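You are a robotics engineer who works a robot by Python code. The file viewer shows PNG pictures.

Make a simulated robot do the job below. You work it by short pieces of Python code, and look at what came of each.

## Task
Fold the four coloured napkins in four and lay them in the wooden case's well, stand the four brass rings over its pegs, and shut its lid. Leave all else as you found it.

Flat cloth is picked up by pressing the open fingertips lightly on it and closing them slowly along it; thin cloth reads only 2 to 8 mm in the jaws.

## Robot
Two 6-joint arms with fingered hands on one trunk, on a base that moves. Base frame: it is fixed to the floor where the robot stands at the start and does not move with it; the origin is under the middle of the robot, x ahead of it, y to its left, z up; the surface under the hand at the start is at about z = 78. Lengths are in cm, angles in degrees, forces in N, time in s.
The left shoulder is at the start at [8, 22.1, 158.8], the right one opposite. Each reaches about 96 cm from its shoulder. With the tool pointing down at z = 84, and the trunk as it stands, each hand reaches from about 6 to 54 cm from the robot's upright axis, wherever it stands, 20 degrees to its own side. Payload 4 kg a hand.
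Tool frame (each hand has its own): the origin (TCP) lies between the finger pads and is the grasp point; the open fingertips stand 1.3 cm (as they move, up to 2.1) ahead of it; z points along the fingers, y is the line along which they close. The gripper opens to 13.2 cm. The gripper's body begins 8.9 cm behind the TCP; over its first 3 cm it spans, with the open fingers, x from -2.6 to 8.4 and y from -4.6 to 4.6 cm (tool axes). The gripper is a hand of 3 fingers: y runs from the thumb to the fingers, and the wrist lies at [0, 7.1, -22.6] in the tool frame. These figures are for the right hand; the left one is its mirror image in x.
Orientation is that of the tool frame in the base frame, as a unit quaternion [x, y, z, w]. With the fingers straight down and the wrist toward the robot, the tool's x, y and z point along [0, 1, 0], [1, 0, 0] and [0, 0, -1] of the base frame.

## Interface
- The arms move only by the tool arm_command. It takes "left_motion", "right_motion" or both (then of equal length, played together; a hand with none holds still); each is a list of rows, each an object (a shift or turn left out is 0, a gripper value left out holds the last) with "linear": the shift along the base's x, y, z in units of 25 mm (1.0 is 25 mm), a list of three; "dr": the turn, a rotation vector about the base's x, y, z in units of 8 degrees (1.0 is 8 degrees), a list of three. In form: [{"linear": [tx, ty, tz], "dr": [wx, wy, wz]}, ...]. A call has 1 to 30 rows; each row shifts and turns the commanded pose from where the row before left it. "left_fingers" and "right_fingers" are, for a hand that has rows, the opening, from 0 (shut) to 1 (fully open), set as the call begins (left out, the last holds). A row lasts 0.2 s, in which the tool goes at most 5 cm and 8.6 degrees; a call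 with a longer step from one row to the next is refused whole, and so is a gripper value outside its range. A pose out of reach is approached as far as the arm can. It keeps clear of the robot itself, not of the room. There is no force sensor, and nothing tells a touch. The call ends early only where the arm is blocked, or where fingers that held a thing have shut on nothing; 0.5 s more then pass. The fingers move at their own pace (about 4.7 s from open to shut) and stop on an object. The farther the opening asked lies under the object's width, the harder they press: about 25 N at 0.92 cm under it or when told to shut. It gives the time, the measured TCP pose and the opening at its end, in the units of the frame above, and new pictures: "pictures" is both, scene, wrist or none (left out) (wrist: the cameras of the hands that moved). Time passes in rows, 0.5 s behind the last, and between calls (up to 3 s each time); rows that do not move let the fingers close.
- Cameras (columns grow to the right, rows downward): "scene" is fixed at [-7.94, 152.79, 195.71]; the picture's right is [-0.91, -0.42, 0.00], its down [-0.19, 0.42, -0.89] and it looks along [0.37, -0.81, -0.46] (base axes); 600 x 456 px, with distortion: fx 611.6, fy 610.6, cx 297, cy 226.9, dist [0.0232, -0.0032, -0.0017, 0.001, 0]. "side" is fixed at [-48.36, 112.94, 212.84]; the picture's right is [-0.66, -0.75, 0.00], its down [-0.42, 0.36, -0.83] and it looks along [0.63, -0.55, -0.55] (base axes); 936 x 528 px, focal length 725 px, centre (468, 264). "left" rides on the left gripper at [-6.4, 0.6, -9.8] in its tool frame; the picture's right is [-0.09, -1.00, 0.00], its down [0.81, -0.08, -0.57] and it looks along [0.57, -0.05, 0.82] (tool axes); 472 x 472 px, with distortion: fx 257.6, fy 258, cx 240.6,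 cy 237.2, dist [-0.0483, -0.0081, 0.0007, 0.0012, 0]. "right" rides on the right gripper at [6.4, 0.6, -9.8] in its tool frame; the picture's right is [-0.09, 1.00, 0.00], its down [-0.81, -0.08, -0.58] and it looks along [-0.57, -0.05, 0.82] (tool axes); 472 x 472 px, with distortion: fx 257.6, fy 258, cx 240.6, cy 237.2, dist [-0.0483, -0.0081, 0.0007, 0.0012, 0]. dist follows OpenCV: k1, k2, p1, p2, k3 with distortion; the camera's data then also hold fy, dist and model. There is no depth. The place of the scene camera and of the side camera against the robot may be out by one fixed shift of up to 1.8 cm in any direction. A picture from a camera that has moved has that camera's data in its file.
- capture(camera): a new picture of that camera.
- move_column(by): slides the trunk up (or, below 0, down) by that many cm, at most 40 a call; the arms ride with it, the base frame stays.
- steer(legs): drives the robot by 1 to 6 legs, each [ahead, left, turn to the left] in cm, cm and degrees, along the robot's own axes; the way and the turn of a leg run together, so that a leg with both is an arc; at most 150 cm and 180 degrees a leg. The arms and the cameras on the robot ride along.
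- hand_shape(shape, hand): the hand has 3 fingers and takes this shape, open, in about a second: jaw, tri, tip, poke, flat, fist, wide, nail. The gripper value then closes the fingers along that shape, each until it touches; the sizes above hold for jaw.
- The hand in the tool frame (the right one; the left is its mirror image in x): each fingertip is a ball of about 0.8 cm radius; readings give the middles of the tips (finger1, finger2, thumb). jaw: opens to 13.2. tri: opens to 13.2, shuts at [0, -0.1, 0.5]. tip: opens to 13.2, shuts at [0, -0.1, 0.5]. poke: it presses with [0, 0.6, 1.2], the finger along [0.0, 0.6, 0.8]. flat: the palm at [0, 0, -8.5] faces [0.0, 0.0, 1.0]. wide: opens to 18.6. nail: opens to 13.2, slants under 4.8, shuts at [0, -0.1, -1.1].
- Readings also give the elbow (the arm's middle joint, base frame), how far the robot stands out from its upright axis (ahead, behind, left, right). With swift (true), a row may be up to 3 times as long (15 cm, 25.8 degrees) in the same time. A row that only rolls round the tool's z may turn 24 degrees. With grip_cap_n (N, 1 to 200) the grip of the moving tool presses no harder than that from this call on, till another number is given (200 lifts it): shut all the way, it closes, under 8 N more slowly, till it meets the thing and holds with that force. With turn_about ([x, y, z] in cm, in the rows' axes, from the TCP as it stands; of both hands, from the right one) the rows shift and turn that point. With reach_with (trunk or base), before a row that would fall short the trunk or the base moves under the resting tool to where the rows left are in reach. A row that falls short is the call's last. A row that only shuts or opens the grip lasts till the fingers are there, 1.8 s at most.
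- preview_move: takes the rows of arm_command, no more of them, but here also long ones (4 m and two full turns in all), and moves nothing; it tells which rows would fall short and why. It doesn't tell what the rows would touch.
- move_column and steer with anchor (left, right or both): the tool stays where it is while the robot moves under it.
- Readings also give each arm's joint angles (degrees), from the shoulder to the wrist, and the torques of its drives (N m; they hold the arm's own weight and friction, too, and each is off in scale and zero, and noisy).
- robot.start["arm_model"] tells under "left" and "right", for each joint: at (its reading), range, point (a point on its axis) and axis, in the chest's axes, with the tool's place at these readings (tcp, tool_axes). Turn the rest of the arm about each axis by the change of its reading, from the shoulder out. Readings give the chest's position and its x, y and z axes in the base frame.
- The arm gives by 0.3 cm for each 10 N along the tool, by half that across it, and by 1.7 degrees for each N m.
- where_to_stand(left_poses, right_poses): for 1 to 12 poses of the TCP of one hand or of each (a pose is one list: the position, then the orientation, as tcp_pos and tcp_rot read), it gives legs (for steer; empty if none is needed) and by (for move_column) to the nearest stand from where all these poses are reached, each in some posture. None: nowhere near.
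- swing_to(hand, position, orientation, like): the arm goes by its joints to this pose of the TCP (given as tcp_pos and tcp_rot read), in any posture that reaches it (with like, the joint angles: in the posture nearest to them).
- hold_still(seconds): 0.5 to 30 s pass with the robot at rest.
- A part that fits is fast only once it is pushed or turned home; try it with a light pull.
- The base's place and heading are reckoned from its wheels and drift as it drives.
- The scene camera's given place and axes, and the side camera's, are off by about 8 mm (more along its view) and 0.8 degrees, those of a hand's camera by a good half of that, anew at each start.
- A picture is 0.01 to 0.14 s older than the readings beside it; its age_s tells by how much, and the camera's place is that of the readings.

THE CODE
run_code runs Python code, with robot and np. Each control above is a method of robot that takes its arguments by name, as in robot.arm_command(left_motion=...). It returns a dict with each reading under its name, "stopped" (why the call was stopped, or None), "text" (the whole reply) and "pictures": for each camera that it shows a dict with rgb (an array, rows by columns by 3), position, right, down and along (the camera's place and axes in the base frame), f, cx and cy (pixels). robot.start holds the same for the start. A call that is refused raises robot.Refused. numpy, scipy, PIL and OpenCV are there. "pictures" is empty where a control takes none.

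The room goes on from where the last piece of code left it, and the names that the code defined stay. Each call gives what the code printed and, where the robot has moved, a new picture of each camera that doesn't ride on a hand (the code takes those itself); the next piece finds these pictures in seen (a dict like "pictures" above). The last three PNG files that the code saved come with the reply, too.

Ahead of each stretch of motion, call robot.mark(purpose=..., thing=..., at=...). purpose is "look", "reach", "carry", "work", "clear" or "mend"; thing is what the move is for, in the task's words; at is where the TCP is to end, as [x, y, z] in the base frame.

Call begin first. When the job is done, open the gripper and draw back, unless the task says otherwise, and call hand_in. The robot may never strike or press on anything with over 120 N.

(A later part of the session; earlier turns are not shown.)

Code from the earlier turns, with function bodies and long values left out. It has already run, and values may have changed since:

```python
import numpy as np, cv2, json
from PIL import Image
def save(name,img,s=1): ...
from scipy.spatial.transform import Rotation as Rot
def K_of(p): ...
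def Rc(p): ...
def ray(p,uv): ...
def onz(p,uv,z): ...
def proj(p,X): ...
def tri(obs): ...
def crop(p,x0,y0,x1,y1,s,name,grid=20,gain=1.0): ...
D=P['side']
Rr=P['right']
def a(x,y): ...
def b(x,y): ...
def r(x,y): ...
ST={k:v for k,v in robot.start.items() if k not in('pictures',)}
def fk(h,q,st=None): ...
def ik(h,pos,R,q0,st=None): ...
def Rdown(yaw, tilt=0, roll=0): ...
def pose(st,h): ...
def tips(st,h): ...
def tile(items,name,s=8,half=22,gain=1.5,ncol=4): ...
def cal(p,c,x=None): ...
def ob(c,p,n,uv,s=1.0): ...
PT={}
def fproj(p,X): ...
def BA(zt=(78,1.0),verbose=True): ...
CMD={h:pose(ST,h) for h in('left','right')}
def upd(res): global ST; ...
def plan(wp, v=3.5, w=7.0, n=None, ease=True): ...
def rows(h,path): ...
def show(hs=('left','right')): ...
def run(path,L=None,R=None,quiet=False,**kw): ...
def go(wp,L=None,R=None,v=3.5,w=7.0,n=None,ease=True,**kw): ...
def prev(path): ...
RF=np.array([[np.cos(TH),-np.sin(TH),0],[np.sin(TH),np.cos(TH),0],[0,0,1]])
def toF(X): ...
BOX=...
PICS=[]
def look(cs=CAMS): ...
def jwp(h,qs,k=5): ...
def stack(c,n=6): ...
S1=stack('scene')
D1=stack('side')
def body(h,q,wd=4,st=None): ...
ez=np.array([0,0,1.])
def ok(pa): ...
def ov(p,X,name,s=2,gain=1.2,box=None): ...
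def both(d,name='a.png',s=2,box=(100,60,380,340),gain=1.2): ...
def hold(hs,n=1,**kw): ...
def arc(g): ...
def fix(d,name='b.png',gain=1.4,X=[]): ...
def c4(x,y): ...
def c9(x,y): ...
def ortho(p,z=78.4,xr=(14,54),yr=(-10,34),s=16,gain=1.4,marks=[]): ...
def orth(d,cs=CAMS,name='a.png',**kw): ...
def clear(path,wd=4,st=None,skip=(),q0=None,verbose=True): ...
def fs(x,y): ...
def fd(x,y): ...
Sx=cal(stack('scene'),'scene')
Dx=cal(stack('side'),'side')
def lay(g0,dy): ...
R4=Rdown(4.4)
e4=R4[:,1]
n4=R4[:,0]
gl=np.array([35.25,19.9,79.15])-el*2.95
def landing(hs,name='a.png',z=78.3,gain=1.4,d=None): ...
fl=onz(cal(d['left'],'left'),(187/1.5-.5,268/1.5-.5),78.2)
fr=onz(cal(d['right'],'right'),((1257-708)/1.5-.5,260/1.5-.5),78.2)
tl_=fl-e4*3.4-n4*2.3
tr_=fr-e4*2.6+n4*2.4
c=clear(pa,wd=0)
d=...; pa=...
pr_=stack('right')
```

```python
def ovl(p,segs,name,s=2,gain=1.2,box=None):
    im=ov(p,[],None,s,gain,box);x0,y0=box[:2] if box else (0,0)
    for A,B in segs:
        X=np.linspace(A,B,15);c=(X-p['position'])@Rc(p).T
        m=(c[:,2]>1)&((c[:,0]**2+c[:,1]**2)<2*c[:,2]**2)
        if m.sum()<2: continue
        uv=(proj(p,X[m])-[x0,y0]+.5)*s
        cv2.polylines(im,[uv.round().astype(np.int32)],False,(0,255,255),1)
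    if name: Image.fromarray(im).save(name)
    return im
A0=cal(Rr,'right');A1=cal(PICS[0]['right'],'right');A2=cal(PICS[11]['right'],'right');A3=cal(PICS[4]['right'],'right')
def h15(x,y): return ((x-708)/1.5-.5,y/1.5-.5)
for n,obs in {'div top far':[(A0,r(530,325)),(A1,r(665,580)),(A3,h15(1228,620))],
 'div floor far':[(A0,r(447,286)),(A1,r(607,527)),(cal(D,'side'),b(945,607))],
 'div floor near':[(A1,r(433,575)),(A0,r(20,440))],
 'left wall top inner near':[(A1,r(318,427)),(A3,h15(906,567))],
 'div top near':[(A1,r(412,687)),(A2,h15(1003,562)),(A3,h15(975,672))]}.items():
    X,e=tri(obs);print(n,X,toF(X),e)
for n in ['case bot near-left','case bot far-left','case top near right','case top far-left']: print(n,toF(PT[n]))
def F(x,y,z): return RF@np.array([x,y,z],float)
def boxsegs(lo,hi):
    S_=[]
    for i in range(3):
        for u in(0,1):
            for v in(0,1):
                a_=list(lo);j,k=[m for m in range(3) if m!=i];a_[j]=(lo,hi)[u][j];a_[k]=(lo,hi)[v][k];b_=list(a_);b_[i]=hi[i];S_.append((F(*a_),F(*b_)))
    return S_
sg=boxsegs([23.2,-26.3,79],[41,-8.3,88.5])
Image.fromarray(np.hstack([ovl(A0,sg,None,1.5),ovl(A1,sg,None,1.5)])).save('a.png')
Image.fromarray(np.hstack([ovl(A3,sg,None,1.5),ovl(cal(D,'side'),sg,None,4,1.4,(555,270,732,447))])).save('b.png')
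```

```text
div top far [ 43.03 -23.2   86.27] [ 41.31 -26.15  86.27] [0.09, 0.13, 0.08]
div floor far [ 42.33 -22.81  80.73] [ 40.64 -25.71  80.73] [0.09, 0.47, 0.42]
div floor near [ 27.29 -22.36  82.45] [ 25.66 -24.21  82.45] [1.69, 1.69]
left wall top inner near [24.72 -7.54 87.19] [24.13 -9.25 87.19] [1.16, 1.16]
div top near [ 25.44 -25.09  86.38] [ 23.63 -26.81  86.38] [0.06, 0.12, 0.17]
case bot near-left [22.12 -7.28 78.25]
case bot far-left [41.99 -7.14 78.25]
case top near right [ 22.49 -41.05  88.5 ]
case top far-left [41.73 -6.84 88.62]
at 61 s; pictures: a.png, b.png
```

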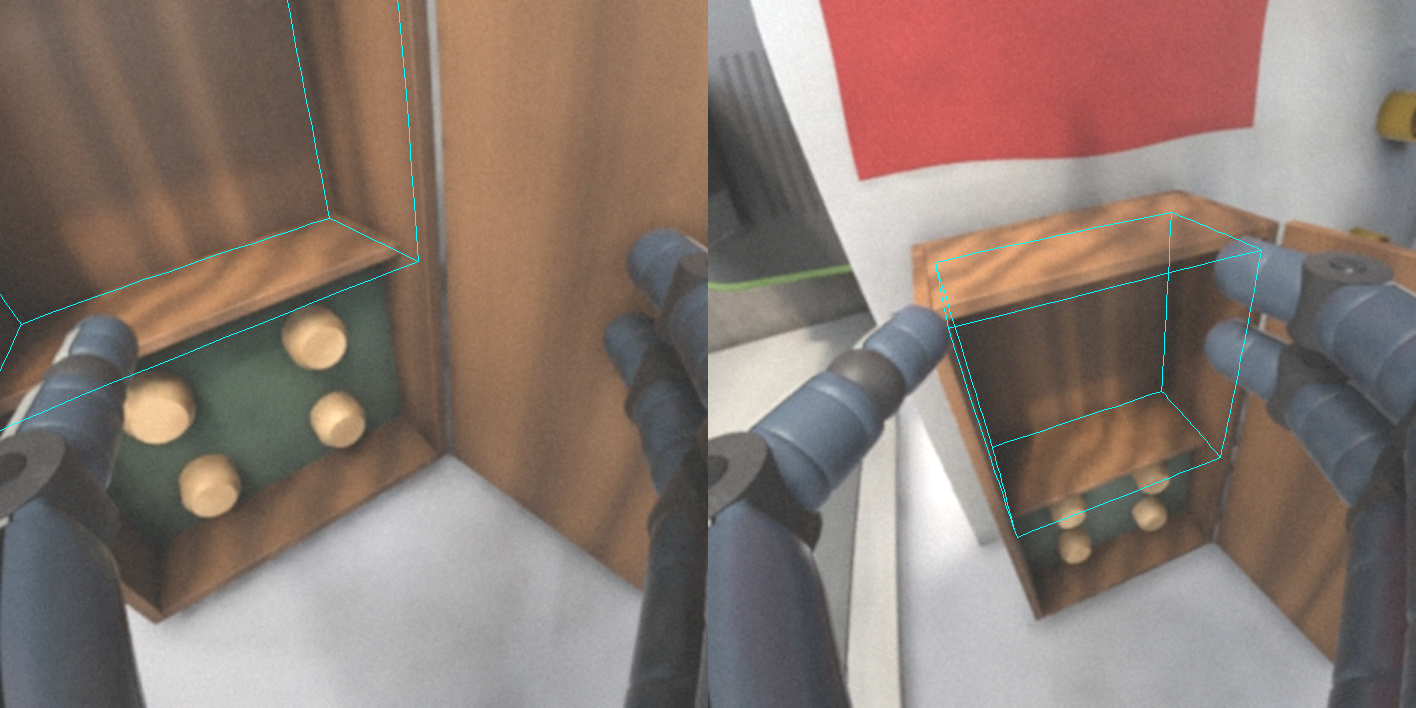

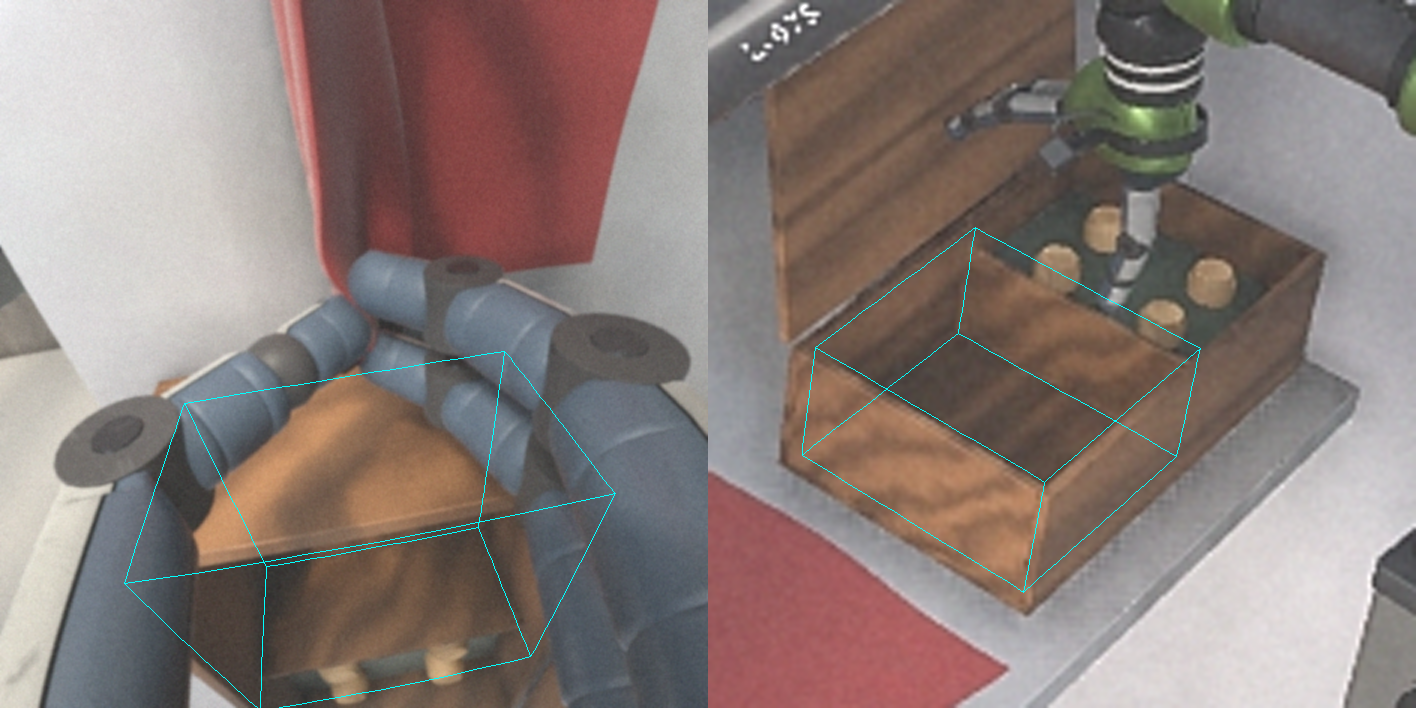

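```python
T_,R_=pose(PICS[11]['st'],'left')
for n,u,v in[('thumb knuckle',(394.7,327.7),(561.5,421.5)),('thumb dip',(378,328),(549.5,418)),('finger dip',(362.3,326),(533,410)),('finger pip',(362.3,315),(532.5,397))]:
    X,e=tri([(Sx,u),(Dx,v)]);print(n,(X-T_)@R_,e)
# from the hand cameras: joint discs lie in the planes x=const of the tool frame
def intool(d,h,uv,x):
    T_,R_=pose(d['st'],h);o,v=ray(cal(d[h],h),uv);o=(o-T_)@R_;v=v@R_;return o+v*(x-o[0])/v[0]
print('closed',intool(PICS[11],'right',h15(855,428),1.1),intool(PICS[11],'right',h15(1345,345),2.3),intool(PICS[11],'right',h15(1197,267),2.2))
print('4.5',intool(PICS[20],'right',h15(745,460),1.1),intool(PICS[20],'right',h15(1297,265),2.2))
print('7',intool(PICS[0],'left',r(875,610),-1.1),intool(PICS[0],'left',r(25,487),-2.3),intool(PICS[0],'left',r(175,377),-2.2))
```

```text
thumb knuckle [ 2.3  -4.58 -6.16] [0.34, 0.34]
thumb dip [ 0.76 -1.53 -1.94] [0.02, 0.02]
finger dip [ 1.64  2.26 -0.6 ] [0.04, 0.04]
finger pip [ 1.92  3.85 -4.06] [0.07, 0.07]
closed [ 1.1  -3.66 -4.05] [ 2.3   3.57 -4.37] [ 2.2   2.46 -1.35]
4.5 [ 1.1  -5.24 -4.67] [ 2.2   4.28 -1.64]
7 [-1.1  -5.68 -5.  ] [-2.3   5.33 -5.09] [-2.2   5.14 -1.84]
at 61 s; pictures: none, as the robot has not moved
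```

```python
def body(h,q,wd=4,st=None):
    T,R,pp=fk(h,q,st); sg=1 if h=='right' else -1
    tp=lambda v:T+R@np.array(v,float)
    e=wd/2+.7; k=min(7.3,3.75+wd*.3)
    return [('upper',pp[2],pp[3],6),('fore',pp[3],pp[4],6.5),('fore2',pp[4],pp[5],4.6),('wrist',pp[5],pp[5],5.2),('flange',pp[5],tp([0,0,-13]),4.5),('cam',tp([6.4*sg,.6,-9.8]),tp([5*sg,.6,-12]),2.0),
      ('f1',tp([1.2,e,.5]),tp([1.2,k,-3.5]),1.0),('f2',tp([-1.2,e,.5]),tp([-1.2,k,-3.5]),1.0),('th',tp([0,-e,.5]),tp([0,-k,-4.2]),1.0),('fb',tp([0,k-.8,-4.5]),tp([0,2.5,-11]),2),('tb',tp([0,-k,-4.2]),tp([0,-3,-11]),1.15)]
del BOX['case']
BOX.update({'wallL':([22.1,-8.2,78],[42,-7.0,88.6]),'wallN':([22.1,-41.2,78],[23.4,-7,88.6]),'wallF':([41,-41.2,78],[42.1,-7,88.6]),'wallR':([22.1,-41.2,78],[42.1,-39.9,88.6]),'div':([22.1,-27,78],[42,-26,86.4])})
SH=112.1
c_=tri([(cal(S1,'scene'),(262.3,266.3)),(cal(D1,'side'),(439,309.5))]);print('green corner',c_)
print('blue corner',tri([(cal(S1,'scene'),(326.5,224)),(cal(D1,'side'),(547.5,275))]))
print('blue far tip',tri([(cal(S1,'scene'),(257.8,224.5)),(cal(D1,'side'),(470.5,256.5))]))
print('green far tips',tri([(cal(S1,'scene'),(216,275)),(cal(D1,'side'),(382.5,307))]),tri([(cal(S1,'scene'),(242,238.7)),(cal(D1,'side'),(427.5,272.5))]))
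wl=[((29,27,93),Rdown(45,5)),((33,30,106),Rdown(100,0,0)),((38,31,120),Rdown(130,0)),((54,29,126),Rdown(150,0))]
pl=plan({'left':wl},v=4.2,w=7.5);N=len(pl['left'])
gc=np.array([27.3,12.6,79.3]);Rc2=Rdown(94)
pr=plan({'right':[((30,5,86),Rdown(45)),(gc+ez*6,Rc2)]},n=N-8);pr['right']=[CMD['right']]*8+pr['right']
pa={**pl,**pr}
c=clear(pa,wd=4.5);print(c,ok(pa))
```

```text
green corner (array([ 55.92,  30.42, 112.87]), [0.06, 0.06])
blue corner (array([ 49.35,   1.55, 113.19]), [0.03, 0.03])
blue far tip (array([ 67.46,  10.79, 113.51]), [0.03, 0.03])
green far tips (array([ 63.92,  40.46, 113.86]), [0.08, 0.08]) (array([ 63.1 ,  27.96, 118.31]), [0.07, 0.07])
left 25 rows ikerr 2.02 qend [  15.   20.    0.  120.   28. -107.  152.] maxdq 10.0 {}
right 25 rows ikerr 0.0 qend [ -66.   19.    0.   48.  -18. -103.  -27.] maxdq 4.0 {'lid_hi': (3.6, 'wrist', 7)}
between arms (5.9, 'cam', 'cam', 0)
left hand would fall short: row 5, 6, 8, 9, 10, 11, 12, 13, 14, 15, 16, 17, 18, 19 (row 5: joint 5 at its end (1 is at the shoulder); short by 1.8 cm and 7.0 degrees; another posture of the arm reaches the last pose; with reach_with the robot looks for a place from which the rows are in reach)
left fingertips at the last pose, as now bent (base frame): [[52.0, 31.5, 125.4], [50.8, 29.4, 125.5], [56.7, 27.4, 125.6]]
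right fingertips at the last pose, as now bent (base frame): [[25.8, 15.6, 84.8], [28.2, 15.6, 84.8], [27.5, 9.4, 84.9]]
-2.0227394869334634 False
at 61 s; pictures: scene, side
```

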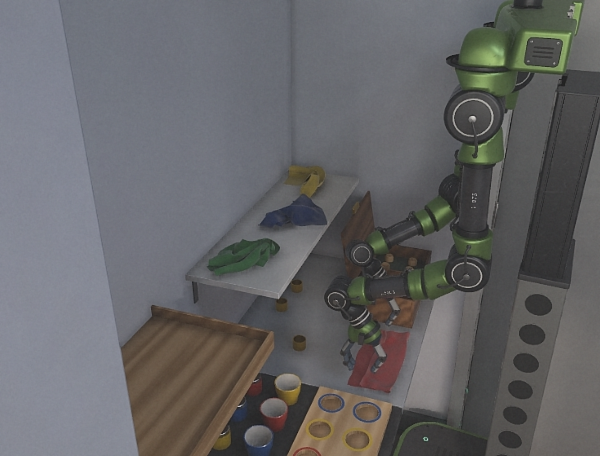

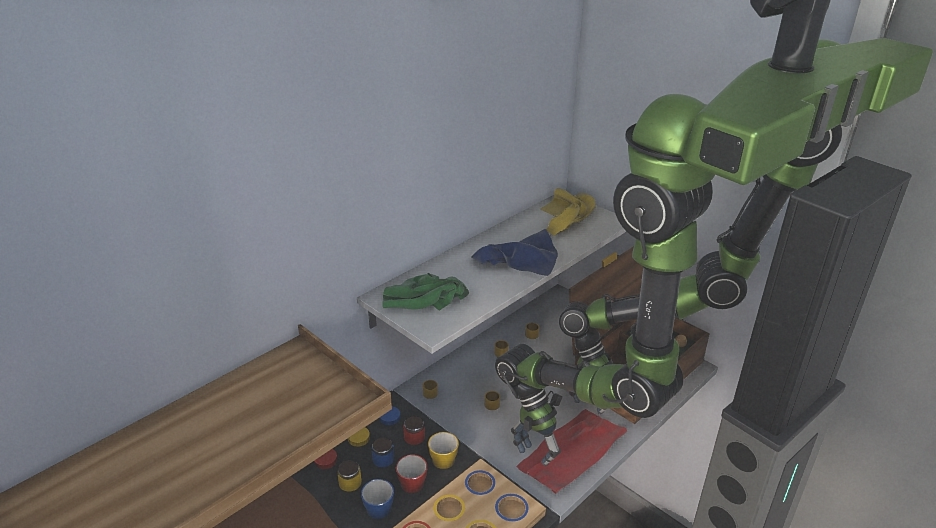

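```python
def Rlean(yaw,lean=0,az=0,tilt=0,roll=0):
    a_=np.radians(az);axis=np.array([np.sin(a_),-np.cos(a_),0])
    return Rot.from_rotvec(axis*np.radians(lean)).as_matrix()@Rdown(yaw,tilt,roll)
wl=[((31,26,93),Rlean(40,15)),((35,28,106),Rlean(90,22)),((40,29,120),Rlean(125,22)),((55,28,126),Rlean(150,6))]
pl=plan({'left':wl},v=4.2,w=7.5);N=len(pl['left'])
pr=plan({'right':[((30,5,86),Rdown(45)),(gc+ez*6,Rc2)]},n=N-8);pr['right']=[CMD['right']]*8+pr['right']
pa={**pl,**pr}
c=clear(pa,wd=4.5);print(c)
if c>1 and ok(pa):
    robot.mark(purpose='reach',thing='red napkin, middle of the strip',at=list(map(float,gc)))
    run(pa,L=3.5,R=4.2)
    d=look();both(d,s=1.5,box=(0,0,472,472),gain=1.3,name='c.png');orth(d,cs=['scene','side','right'],xr=(14,44))
```

```text
left 25 rows ikerr 0.0 qend [  14.   17.    0.  122.   28. -101.  150.] maxdq 12.0 {}
right 25 rows ikerr 0.0 qend [ -66.   19.    0.   48.  -18. -103.  -27.] maxdq 4.0 {'lid_hi': (3.6, 'wrist', 7)}
between arms (5.9, 'cam', 'cam', 0)
3.5687178363051766
left pos [ 54.99  27.96 126.01] err [-0.01 -0.04  0.01] rot err [-0.3   0.12 -0.31] w 3.38 q [13.8, 17.1, 0.0, 123.2, 28.6, -101.4, 150.6] tq [0.53, 12.83, 0.65, 7.45, 0.06, 0.53, 0.22]
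right pos [27.22 12.62 85.26] err [-0.08  0.02 -0.04] rot err [-0.13  0.34 -0.1 ] w 4.28 q [-65.9, 18.4, 0.0, 49.3, -18.0, -103.7, -26.6] tq [0.76, 9.56, -0.7, 7.05, -0.11, -0.43, 0.0]
t 67.4 stopped None chest [0.3, 0.2, 158.74]
pic set 21
at 67 s; pictures: scene, side, c.png, a.png
```

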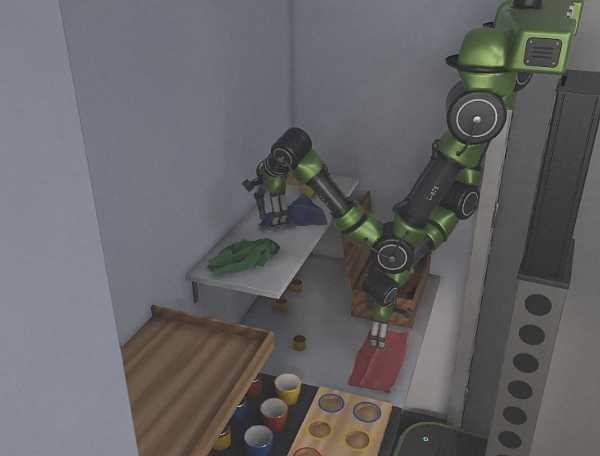

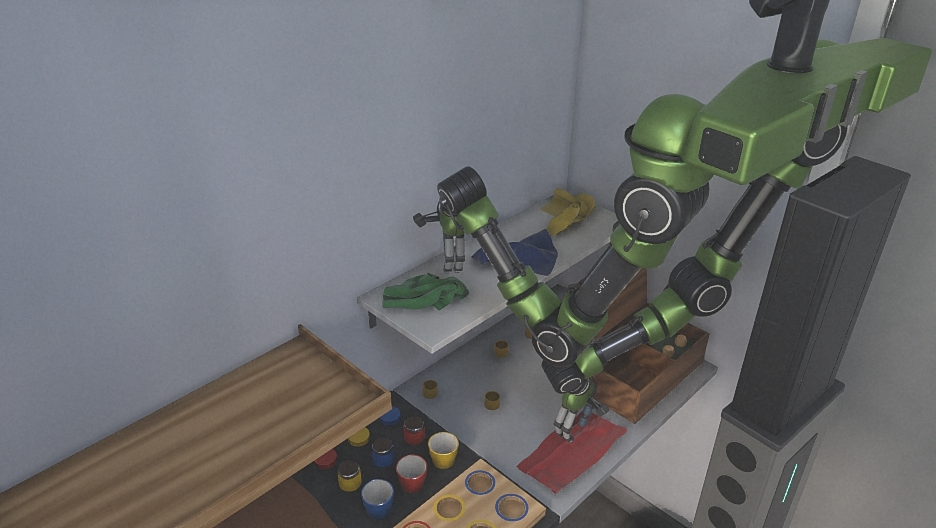

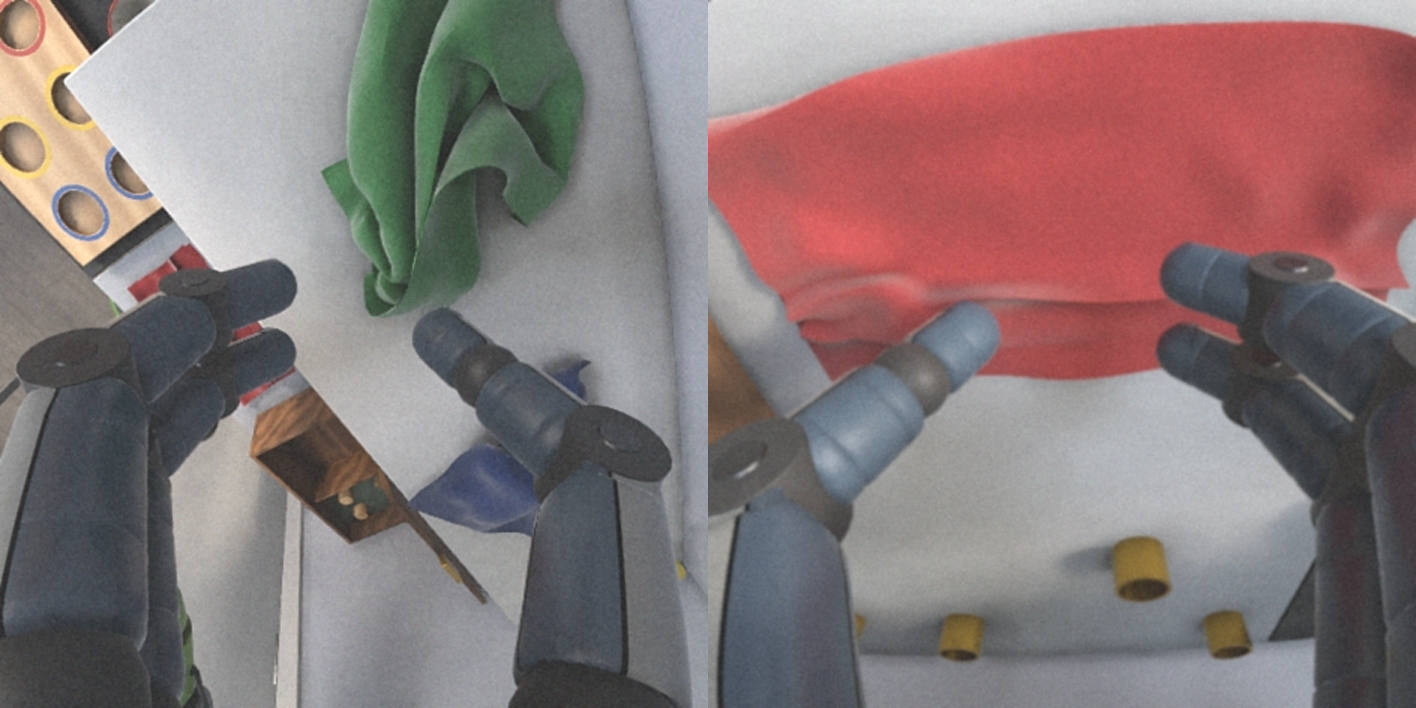

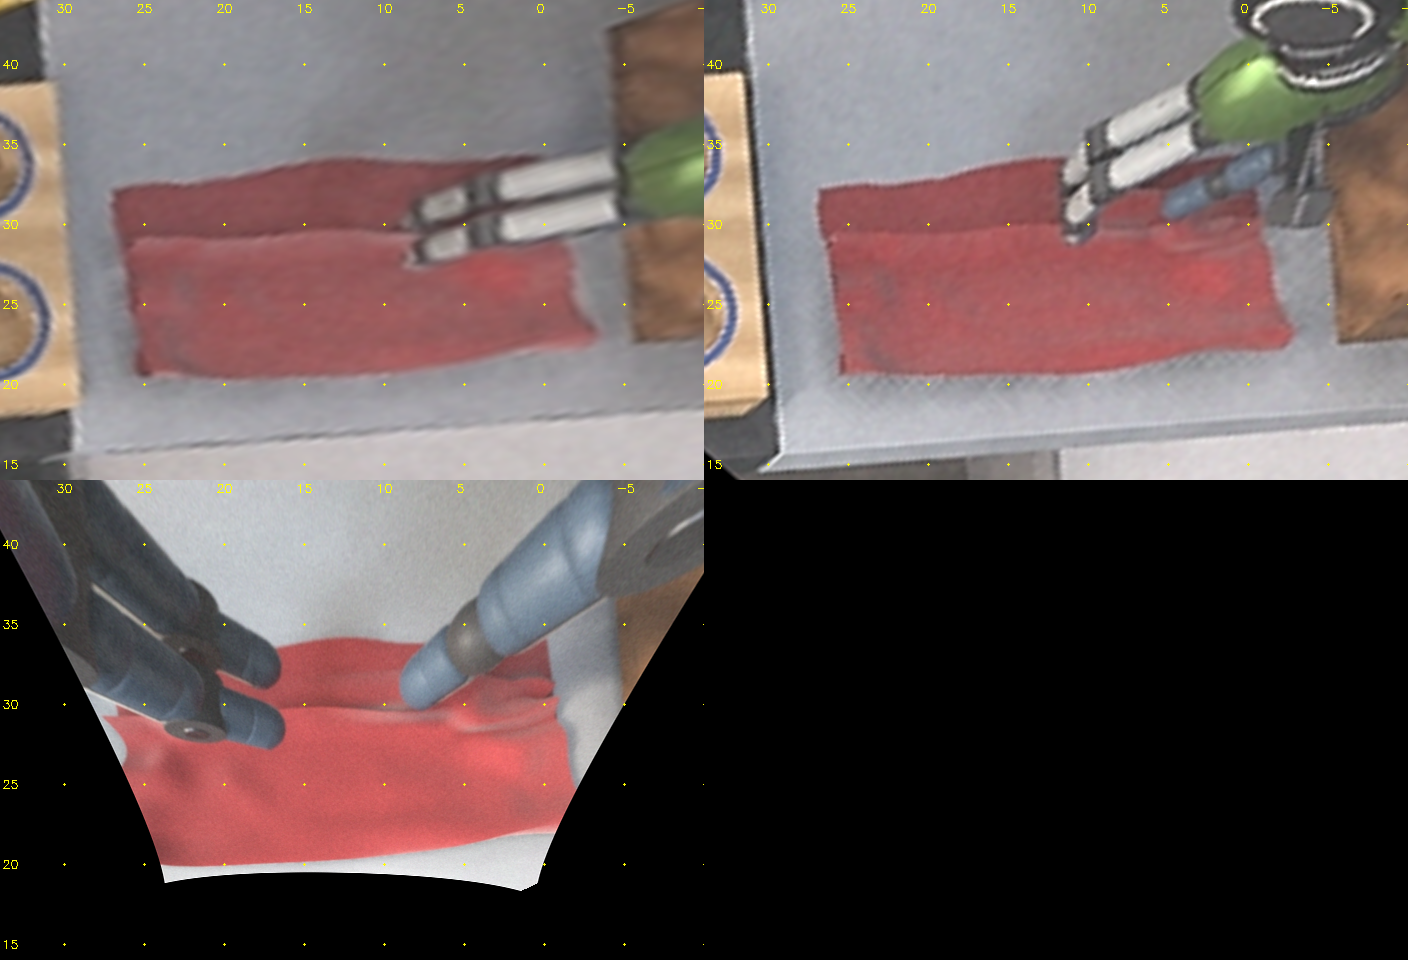

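```python
gc=np.array([27.0,12.5,79.25])
go({'right':[(gc+ez*1.5,Rc2),(gc,Rc2)]},v=1.8)
res=hold(['right'],6,R=0,grip_cap_n=14)
print(ST['right_fingertips'])
d=look();ov(d['right'],[],'a.png',2,1.2);fix(d,gain=1.6)
```

```text
right pos [26.95 12.49 80.03] err [-0.05 -0.01  0.78] rot err [-0.13  0.34 -0.1 ] w 4.28 q [-66.1, 33.4, 0.0, 11.9, -17.5, -82.3, -19.6] tq [0.95, 11.52, -0.66, 5.07, -0.07, -0.55, -0.06]
t 69.1 stopped None chest [0.31, 0.21, 158.65]
right pos [26.95 12.51 80.03] err [-0.05  0.01  0.78] rot err [-0.13  0.34 -0.1 ] w 0.0 q [-66.1, 33.3, 0.0, 12.0, -17.5, -82.3, -19.6] tq [1.06, 11.66, -0.49, 4.54, -0.06, -0.43, -0.05]
t 72.4 stopped None chest [0.32, 0.23, 158.65]
[[1.22, 0.48, 0.54], [-1.25, 0.33, 0.53], [0.01, -0.37, 0.34]]
pic set 22
at 72 s; pictures: scene, side, a.png, b.png
```

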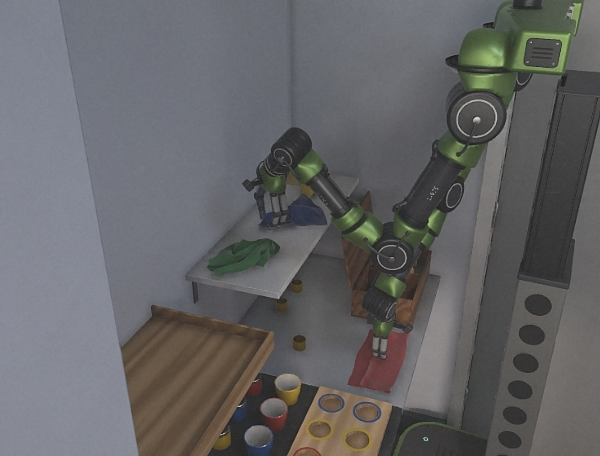

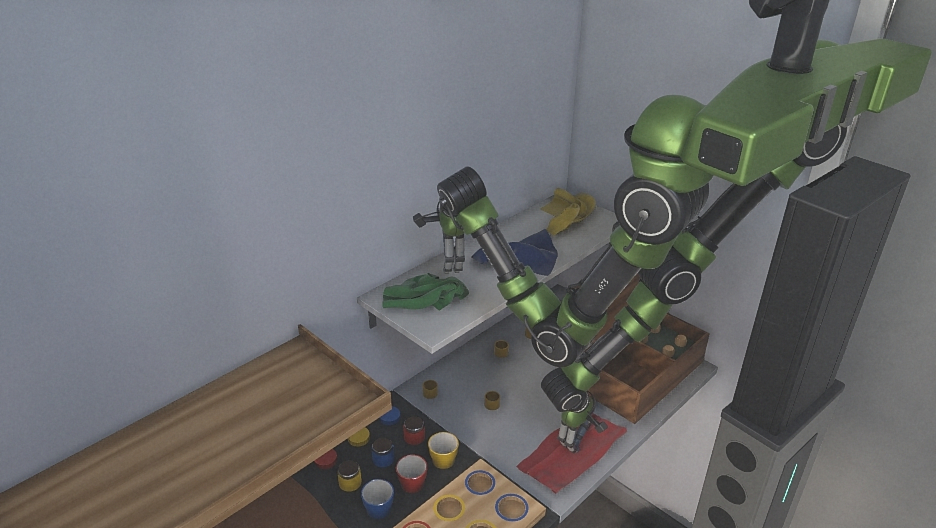

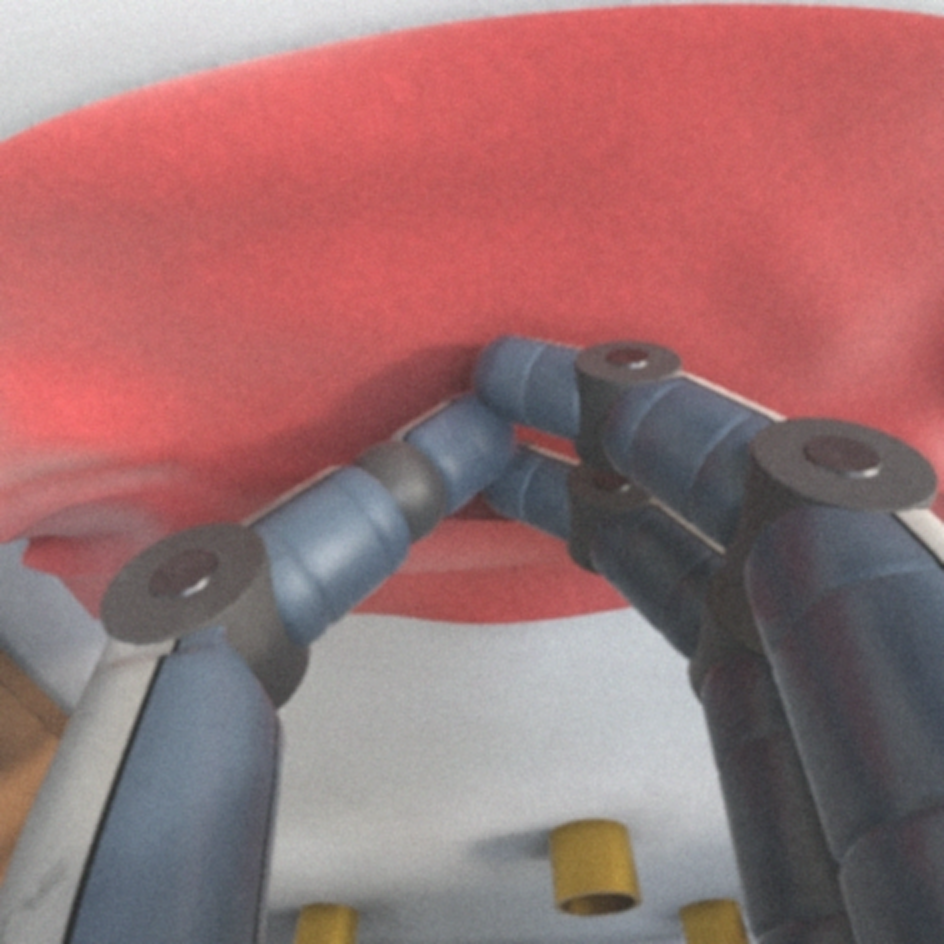

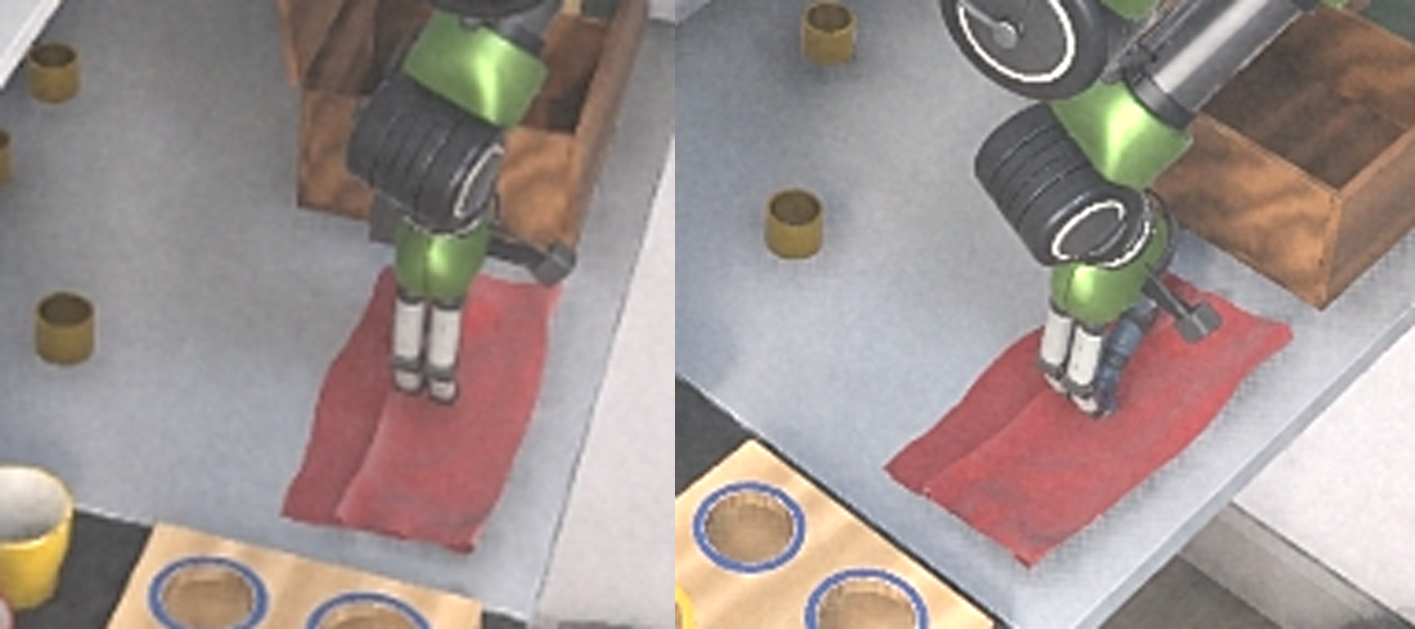

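```python
def stz(dz):
    s_=dict(ST);s_['chest position']=list(np.array(ST['chest position'])+[0,0,dz]);return s_
q=ST['right_joint angles']
for dz in(-3,0):
  for p,R in[(gc,Rc2),((27.5,10,93),Rc2),((29,3,103),Rc2),((29,3,103),Rlean(94,0,0,15)),((29,3,103),Rlean(94,12,0,15)),(F(32,-11,103),Rc2),(F(32,-11,103),Rlean(94,0,0,15)),(F(32,-11,103),Rlean(94,0,0,25)),(F(32,-10.2,92),Rc2),(F(32,-10.2,92),Rlean(94,0,0,10)),(F(32,-20.5,83),Rc2)]:
    q,e=ik('right',np.array(p,float),R,q,stz(dz));print(dz,np.array(p),q.round(0),round(e,1))
```

```text
-3 [27.   12.5  79.25] [-66.  23.   0.  36. -18. -95. -24.] 0.0
-3 [27.5 10.  93. ] [ -63.    7.    0.   79.  -22. -115.  -37.] 4.2
-3 [ 29   3 103] [ -52.   -9.    0.  110.  -29. -115.  -55.] 9.4
-3 [ 29   3 103] [ -49.  -11.    0.  117.  -19. -115.  -53.] 4.8
-3 [ 29   3 103] [ -57.  -13.    0.  120.  -27. -115.  -45.] 2.5
-3 [ 32.69  -8.74 103.  ] [ -36.  -14.    0.  119.  -37. -115.  -74.] 4.9
-3 [ 32.69  -8.74 103.  ] [ -29.  -15.    0.  124.  -25. -115.  -75.] 1.6
-3 [ 32.69  -8.74 103.  ] [ -22.  -16.    0.  125.  -16. -114.  -77.] 0.0
-3 [32.63 -7.94 92.  ] [ -41.   -9.    0.  100.  -34. -113.  -60.] 0.0
-3 [32.63 -7.94 92.  ] [ -35.  -13.    0.  104.  -27. -106.  -63.] 0.0
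-3 [ 33.35 -18.22  83.  ] [-24. -13.   0.  88. -37. -90. -65.] 0.0
0 [27.   12.5  79.25] [-66.  33.   0.  12. -18. -81. -19.] 0.6
0 [27.5 10.  93. ] [-64.  46.   0.   2. -19. -94. -23.] 8.6
0 [ 29   3 103] [ -58.   50.    0.    2.  -23. -106.  -32.] 17.1
0 [ 29   3 103] [-51.  50.   0.   2. -17. -96. -41.] 21.0
0 [ 29   3 103] [-61.  49.   0.   2. -24. -95. -21.] 22.8
0 [ 32.69  -8.74 103.  ] [ -42.   47.    0.    2.  -31. -102.  -44.] 21.0
0 [ 32.69  -8.74 103.  ] [-31.  47.   0.   2. -23. -90. -60.] 24.0
0 [ 32.69  -8.74 103.  ] [-20.  47.   0.   2. -12. -81. -76.] 25.1
0 [32.63 -7.94 92.  ] [-43.  38.   0.   2. -31. -87. -36.] 14.4
0 [32.63 -7.94 92.  ] [-36.  38.   0.   2. -27. -78. -45.] 16.6
0 [ 33.35 -18.22  83.  ] [-27.  29.   0.   2. -43. -68. -38.] 10.8
at 72 s; pictures: none, as the robot has not moved
```

```python
q=np.array([-66,23,0,36,-18,-95,-24.])
for p,R in[(gc,Rc2),((27.3,12,87),Rlean(94,0,0,8)),((27.8,9,94),Rlean(94,0,0,22)),((30,1,102.5),Rlean(94,0,0,34)),(F(32,-11,103),Rlean(94,0,0,28)),(F(32,-10.2,92),Rlean(94,0,0,10)),(F(32,-20.5,83),Rc2)]:
    q,e=ik('right',np.array(p,float),R,q,stz(-2.5));print(np.array(p),q.round(0),round(e,1))
robot.mark(purpose='mend',thing='red napkin, missed pinch',at=list(map(float,gc)))
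CMD['right']=(gc.copy(),Rc2)
run({'right':[(gc+ez*2,Rc2),(gc+ez*3.5,Rc2),(gc+ez*3.8,Rc2)]},R=4.2)
res=robot.move_column(by=-2.5);upd(res);print(res['text'])
```

```text
[27.   12.5  79.25] [-66.  24.   0.  33. -18. -94. -23.] 0.0
[27.3 12.  87. ] [ -63.    8.    0.   72.  -17. -108.  -32.] 0.0
[27.8  9.  94. ] [ -56.   -4.    0.   99.  -12. -109.  -41.] 0.0
[ 30.    1.  102.5] [ -36.  -15.    0.  122.   -5. -110.  -60.] 0.0
[ 32.69  -8.74 103.  ] [ -20.  -17.    0.  125.  -12. -111.  -78.] 0.0
[32.63 -7.94 92.  ] [ -35.  -13.    0.  103.  -26. -106.  -63.] 0.0
[ 33.35 -18.22  83.  ] [-24. -13.   0.  87. -37. -90. -65.] 0.0
right pos [26.93 12.47 83.83] err [-0.07 -0.03  0.78] rot err [-0.13  0.34 -0.1 ] w 4.03 q [-66.2, 19.6, 0.0, 45.0, -17.6, -100.7, -25.4] tq [1.07, 9.53, -0.44, 7.12, -0.12, -0.44, -0.01]
t 73.6 stopped None chest [0.32, 0.24, 158.66]
time: 74.8
left_tcp_pos: [54.99, 27.99, 123.49]
left_tcp_rot: [-0.497, 0.866, -0.028, 0.043]
left_gripper_width: 3.38
left_shape: jaw
left_fingertips: [[-1.22, 2.54, 0.6], [1.18, 2.54, 0.6], [0.02, -2.74, 0.33]]
left_joint angles: [13.9, 17.2, 0.0, 123.1, 28.7, -101.4, 150.6]
left_joint torques: [0.77, 12.64, 0.73, 6.51, 0.06, 0.7, 0.17]
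left_elbow: [22.3, 25.6, 121.5]
right_tcp_pos: [26.94, 12.48, 81.39]
right_tcp_rot: [-0.034, 0.999, -0.001, -0.003]
right_gripper_width: 4.03
right_shape: jaw
right_fingertips: [[1.15, 2.95, 0.57], [-1.24, 2.8, 0.51], [0.0, -3.03, 0.41]]
right_joint angles: [-66.1, 19.7, 0.0, 44.8, -17.6, -100.6, -25.4]
right_joint torques: [0.72, 10.06, -0.41, 6.36, -0.06, -0.35, 0.07]
right_elbow: [14.6, -7.3, 122.2]
trunk travel left (down, up): [-81.5, 2.5]
robot x, y, heading: [-0.27, 0.23, 0.4]
stands out: [61.0, 29.0, 37.0, 31.0]
chest position: [0.28, 0.17, 156.22]
chest axes: [[1.0, 0.0, -0.0018], [0.0, 1.0, -0.0011], [0.0018, 0.0011, 1.0]]
at 75 s; pictures: scene, side
```

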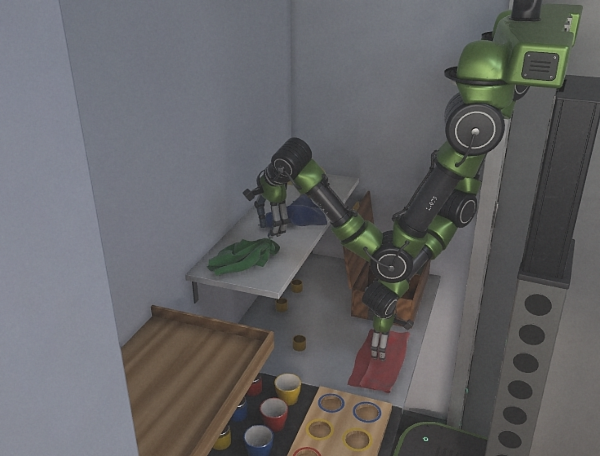

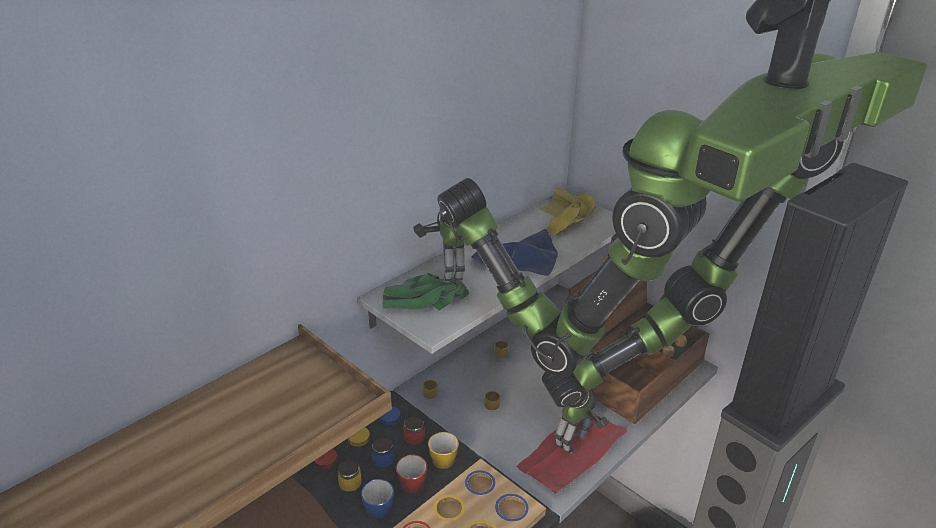

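```python
def sync(hs=('left','right')):
    for h in hs: CMD[h]=pose(ST,h)
sync()
def press(tg,n=3,close=True,cap=14,nrows=6,lo=.1,hi=.5):
    pa=plan({h:[tg[h]] for h in tg},n=n)
    if not ok(pa): return False
    res=run(pa)
    e={h:float(-(pose(ST,h)[0]-CMD[h][0])@CMD[h][1][:,2]) for h in tg};print('give',e)
    if res['stopped'] or any(not lo<x<hi for x in e.values()): print('NOT closing');return False
    if close:
        res=hold(list(tg),nrows,L=0 if 'left' in tg else None,R=0 if 'right' in tg else None,grip_cap_n=cap)
        for h in tg: print(h,ST[h+'_fingertips'])
        return not res['stopped']
    return True
robot.mark(purpose='reach',thing='red napkin, middle of the strip',at=list(map(float,gc)))
press({'right':(gc,Rc2)})
d=look();ov(d['right'],[],'a.png',2,1.2);fix(d,gain=1.6)
```

```text
right pos [27.   12.58 79.51] err [0.   0.08 0.26] rot err [ 0.12 -0.23 -0.1 ] w 4.18 q [-66.3, 23.3, 0.0, 35.1, -17.6, -94.6, -23.2] tq [0.7, 8.71, -0.35, 4.3, 0.15, 0.4, 0.08]
t 75.9 stopped None chest [0.2, 0.13, 156.23]
give {'right': 0.2600000000000051}
right pos [27.04 12.64 79.49] err [0.04 0.14 0.24] rot err [ 0.13 -0.34 -0.1 ] w 0.0 q [-66.3, 23.3, 0.0, 35.0, -17.6, -94.5, -23.1] tq [0.75, 8.2, -0.52, 4.35, 0.18, 0.09, -0.06]
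t 79.7 stopped None chest [0.25, 0.17, 156.22]
right [[1.19, 0.4, 0.41], [-1.19, 0.27, 0.46], [0.05, -0.95, 0.3]]
pic set 23
at 80 s; pictures: scene, side, a.png, b.png
```

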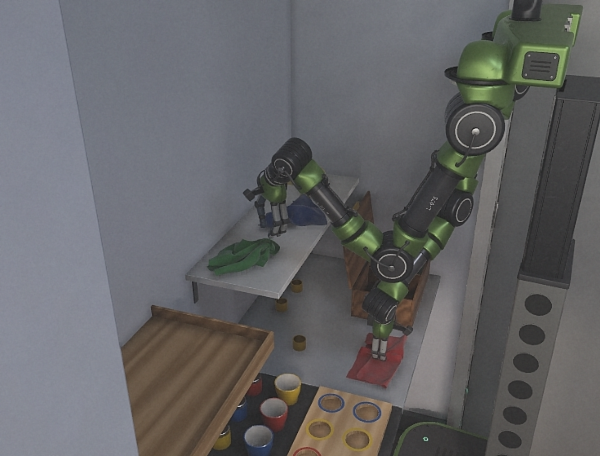

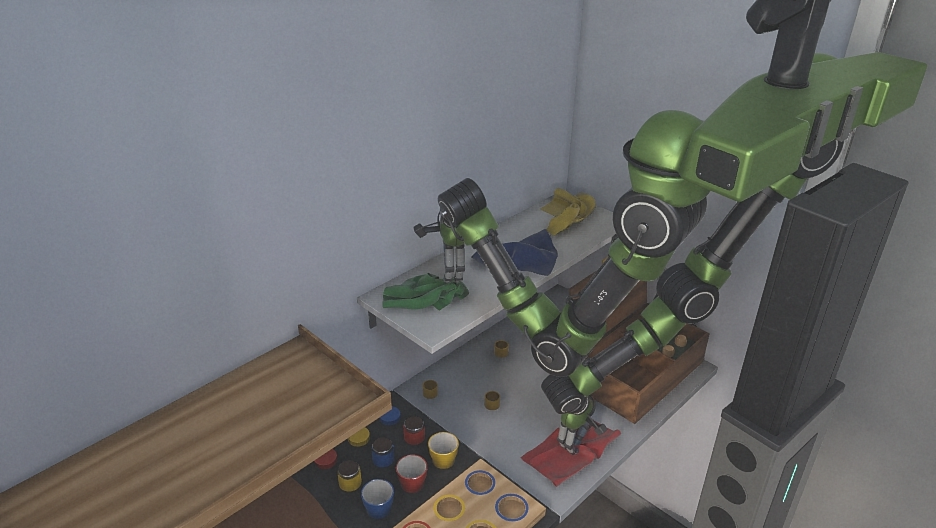

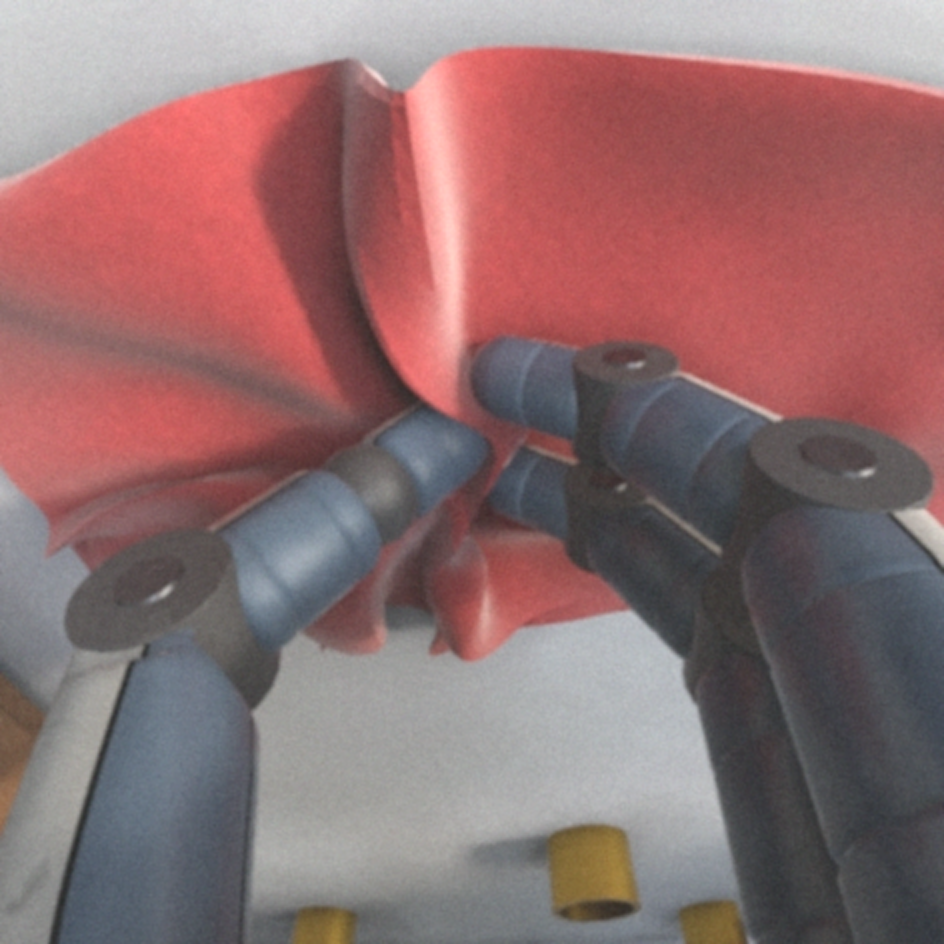

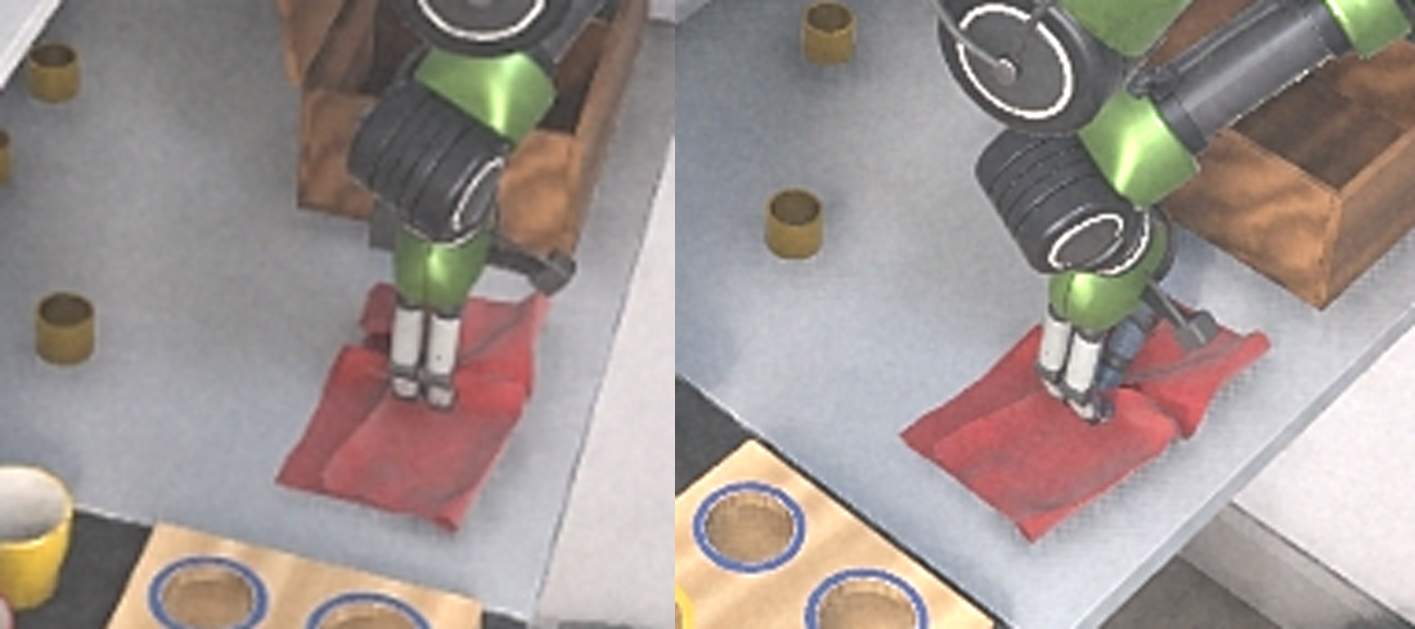

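```python
robot.mark(purpose='work',thing='red napkin, second fold',at=[27.8,10,95])
pa=plan({'right':[((27.2,12.4,87),Rlean(94,0,0,7)),((27.8,10.5,95),Rlean(94,0,0,20))]},v=2.2)
c=clear(pa,wd=0)
if c>1 and ok(pa):
    run(pa)
    d=look();ov(d['right'],[],'a.png',2,1.2);fix(d,gain=1.6)
```

```text
right 9 rows ikerr 0.0 qend [ -58.   -1.    0.   98.  -13. -112.  -39.] maxdq 10.0 {}
between arms (3.0, 'fore', 'wrist', 4)
right pos [27.82 10.47 95.03] err [ 0.02 -0.03  0.03] rot err [ 0.18 -0.33 -0.1 ] w 0.0 q [-58.1, -1.9, 0.0, 98.4, -12.7, -112.1, -38.9] tq [0.67, 5.66, -0.56, 8.78, -0.05, -0.18, -0.01]
t 82.0 stopped None chest [0.28, 0.11, 156.22]
pic set 24
at 82 s; pictures: scene, side, a.png, b.png
```

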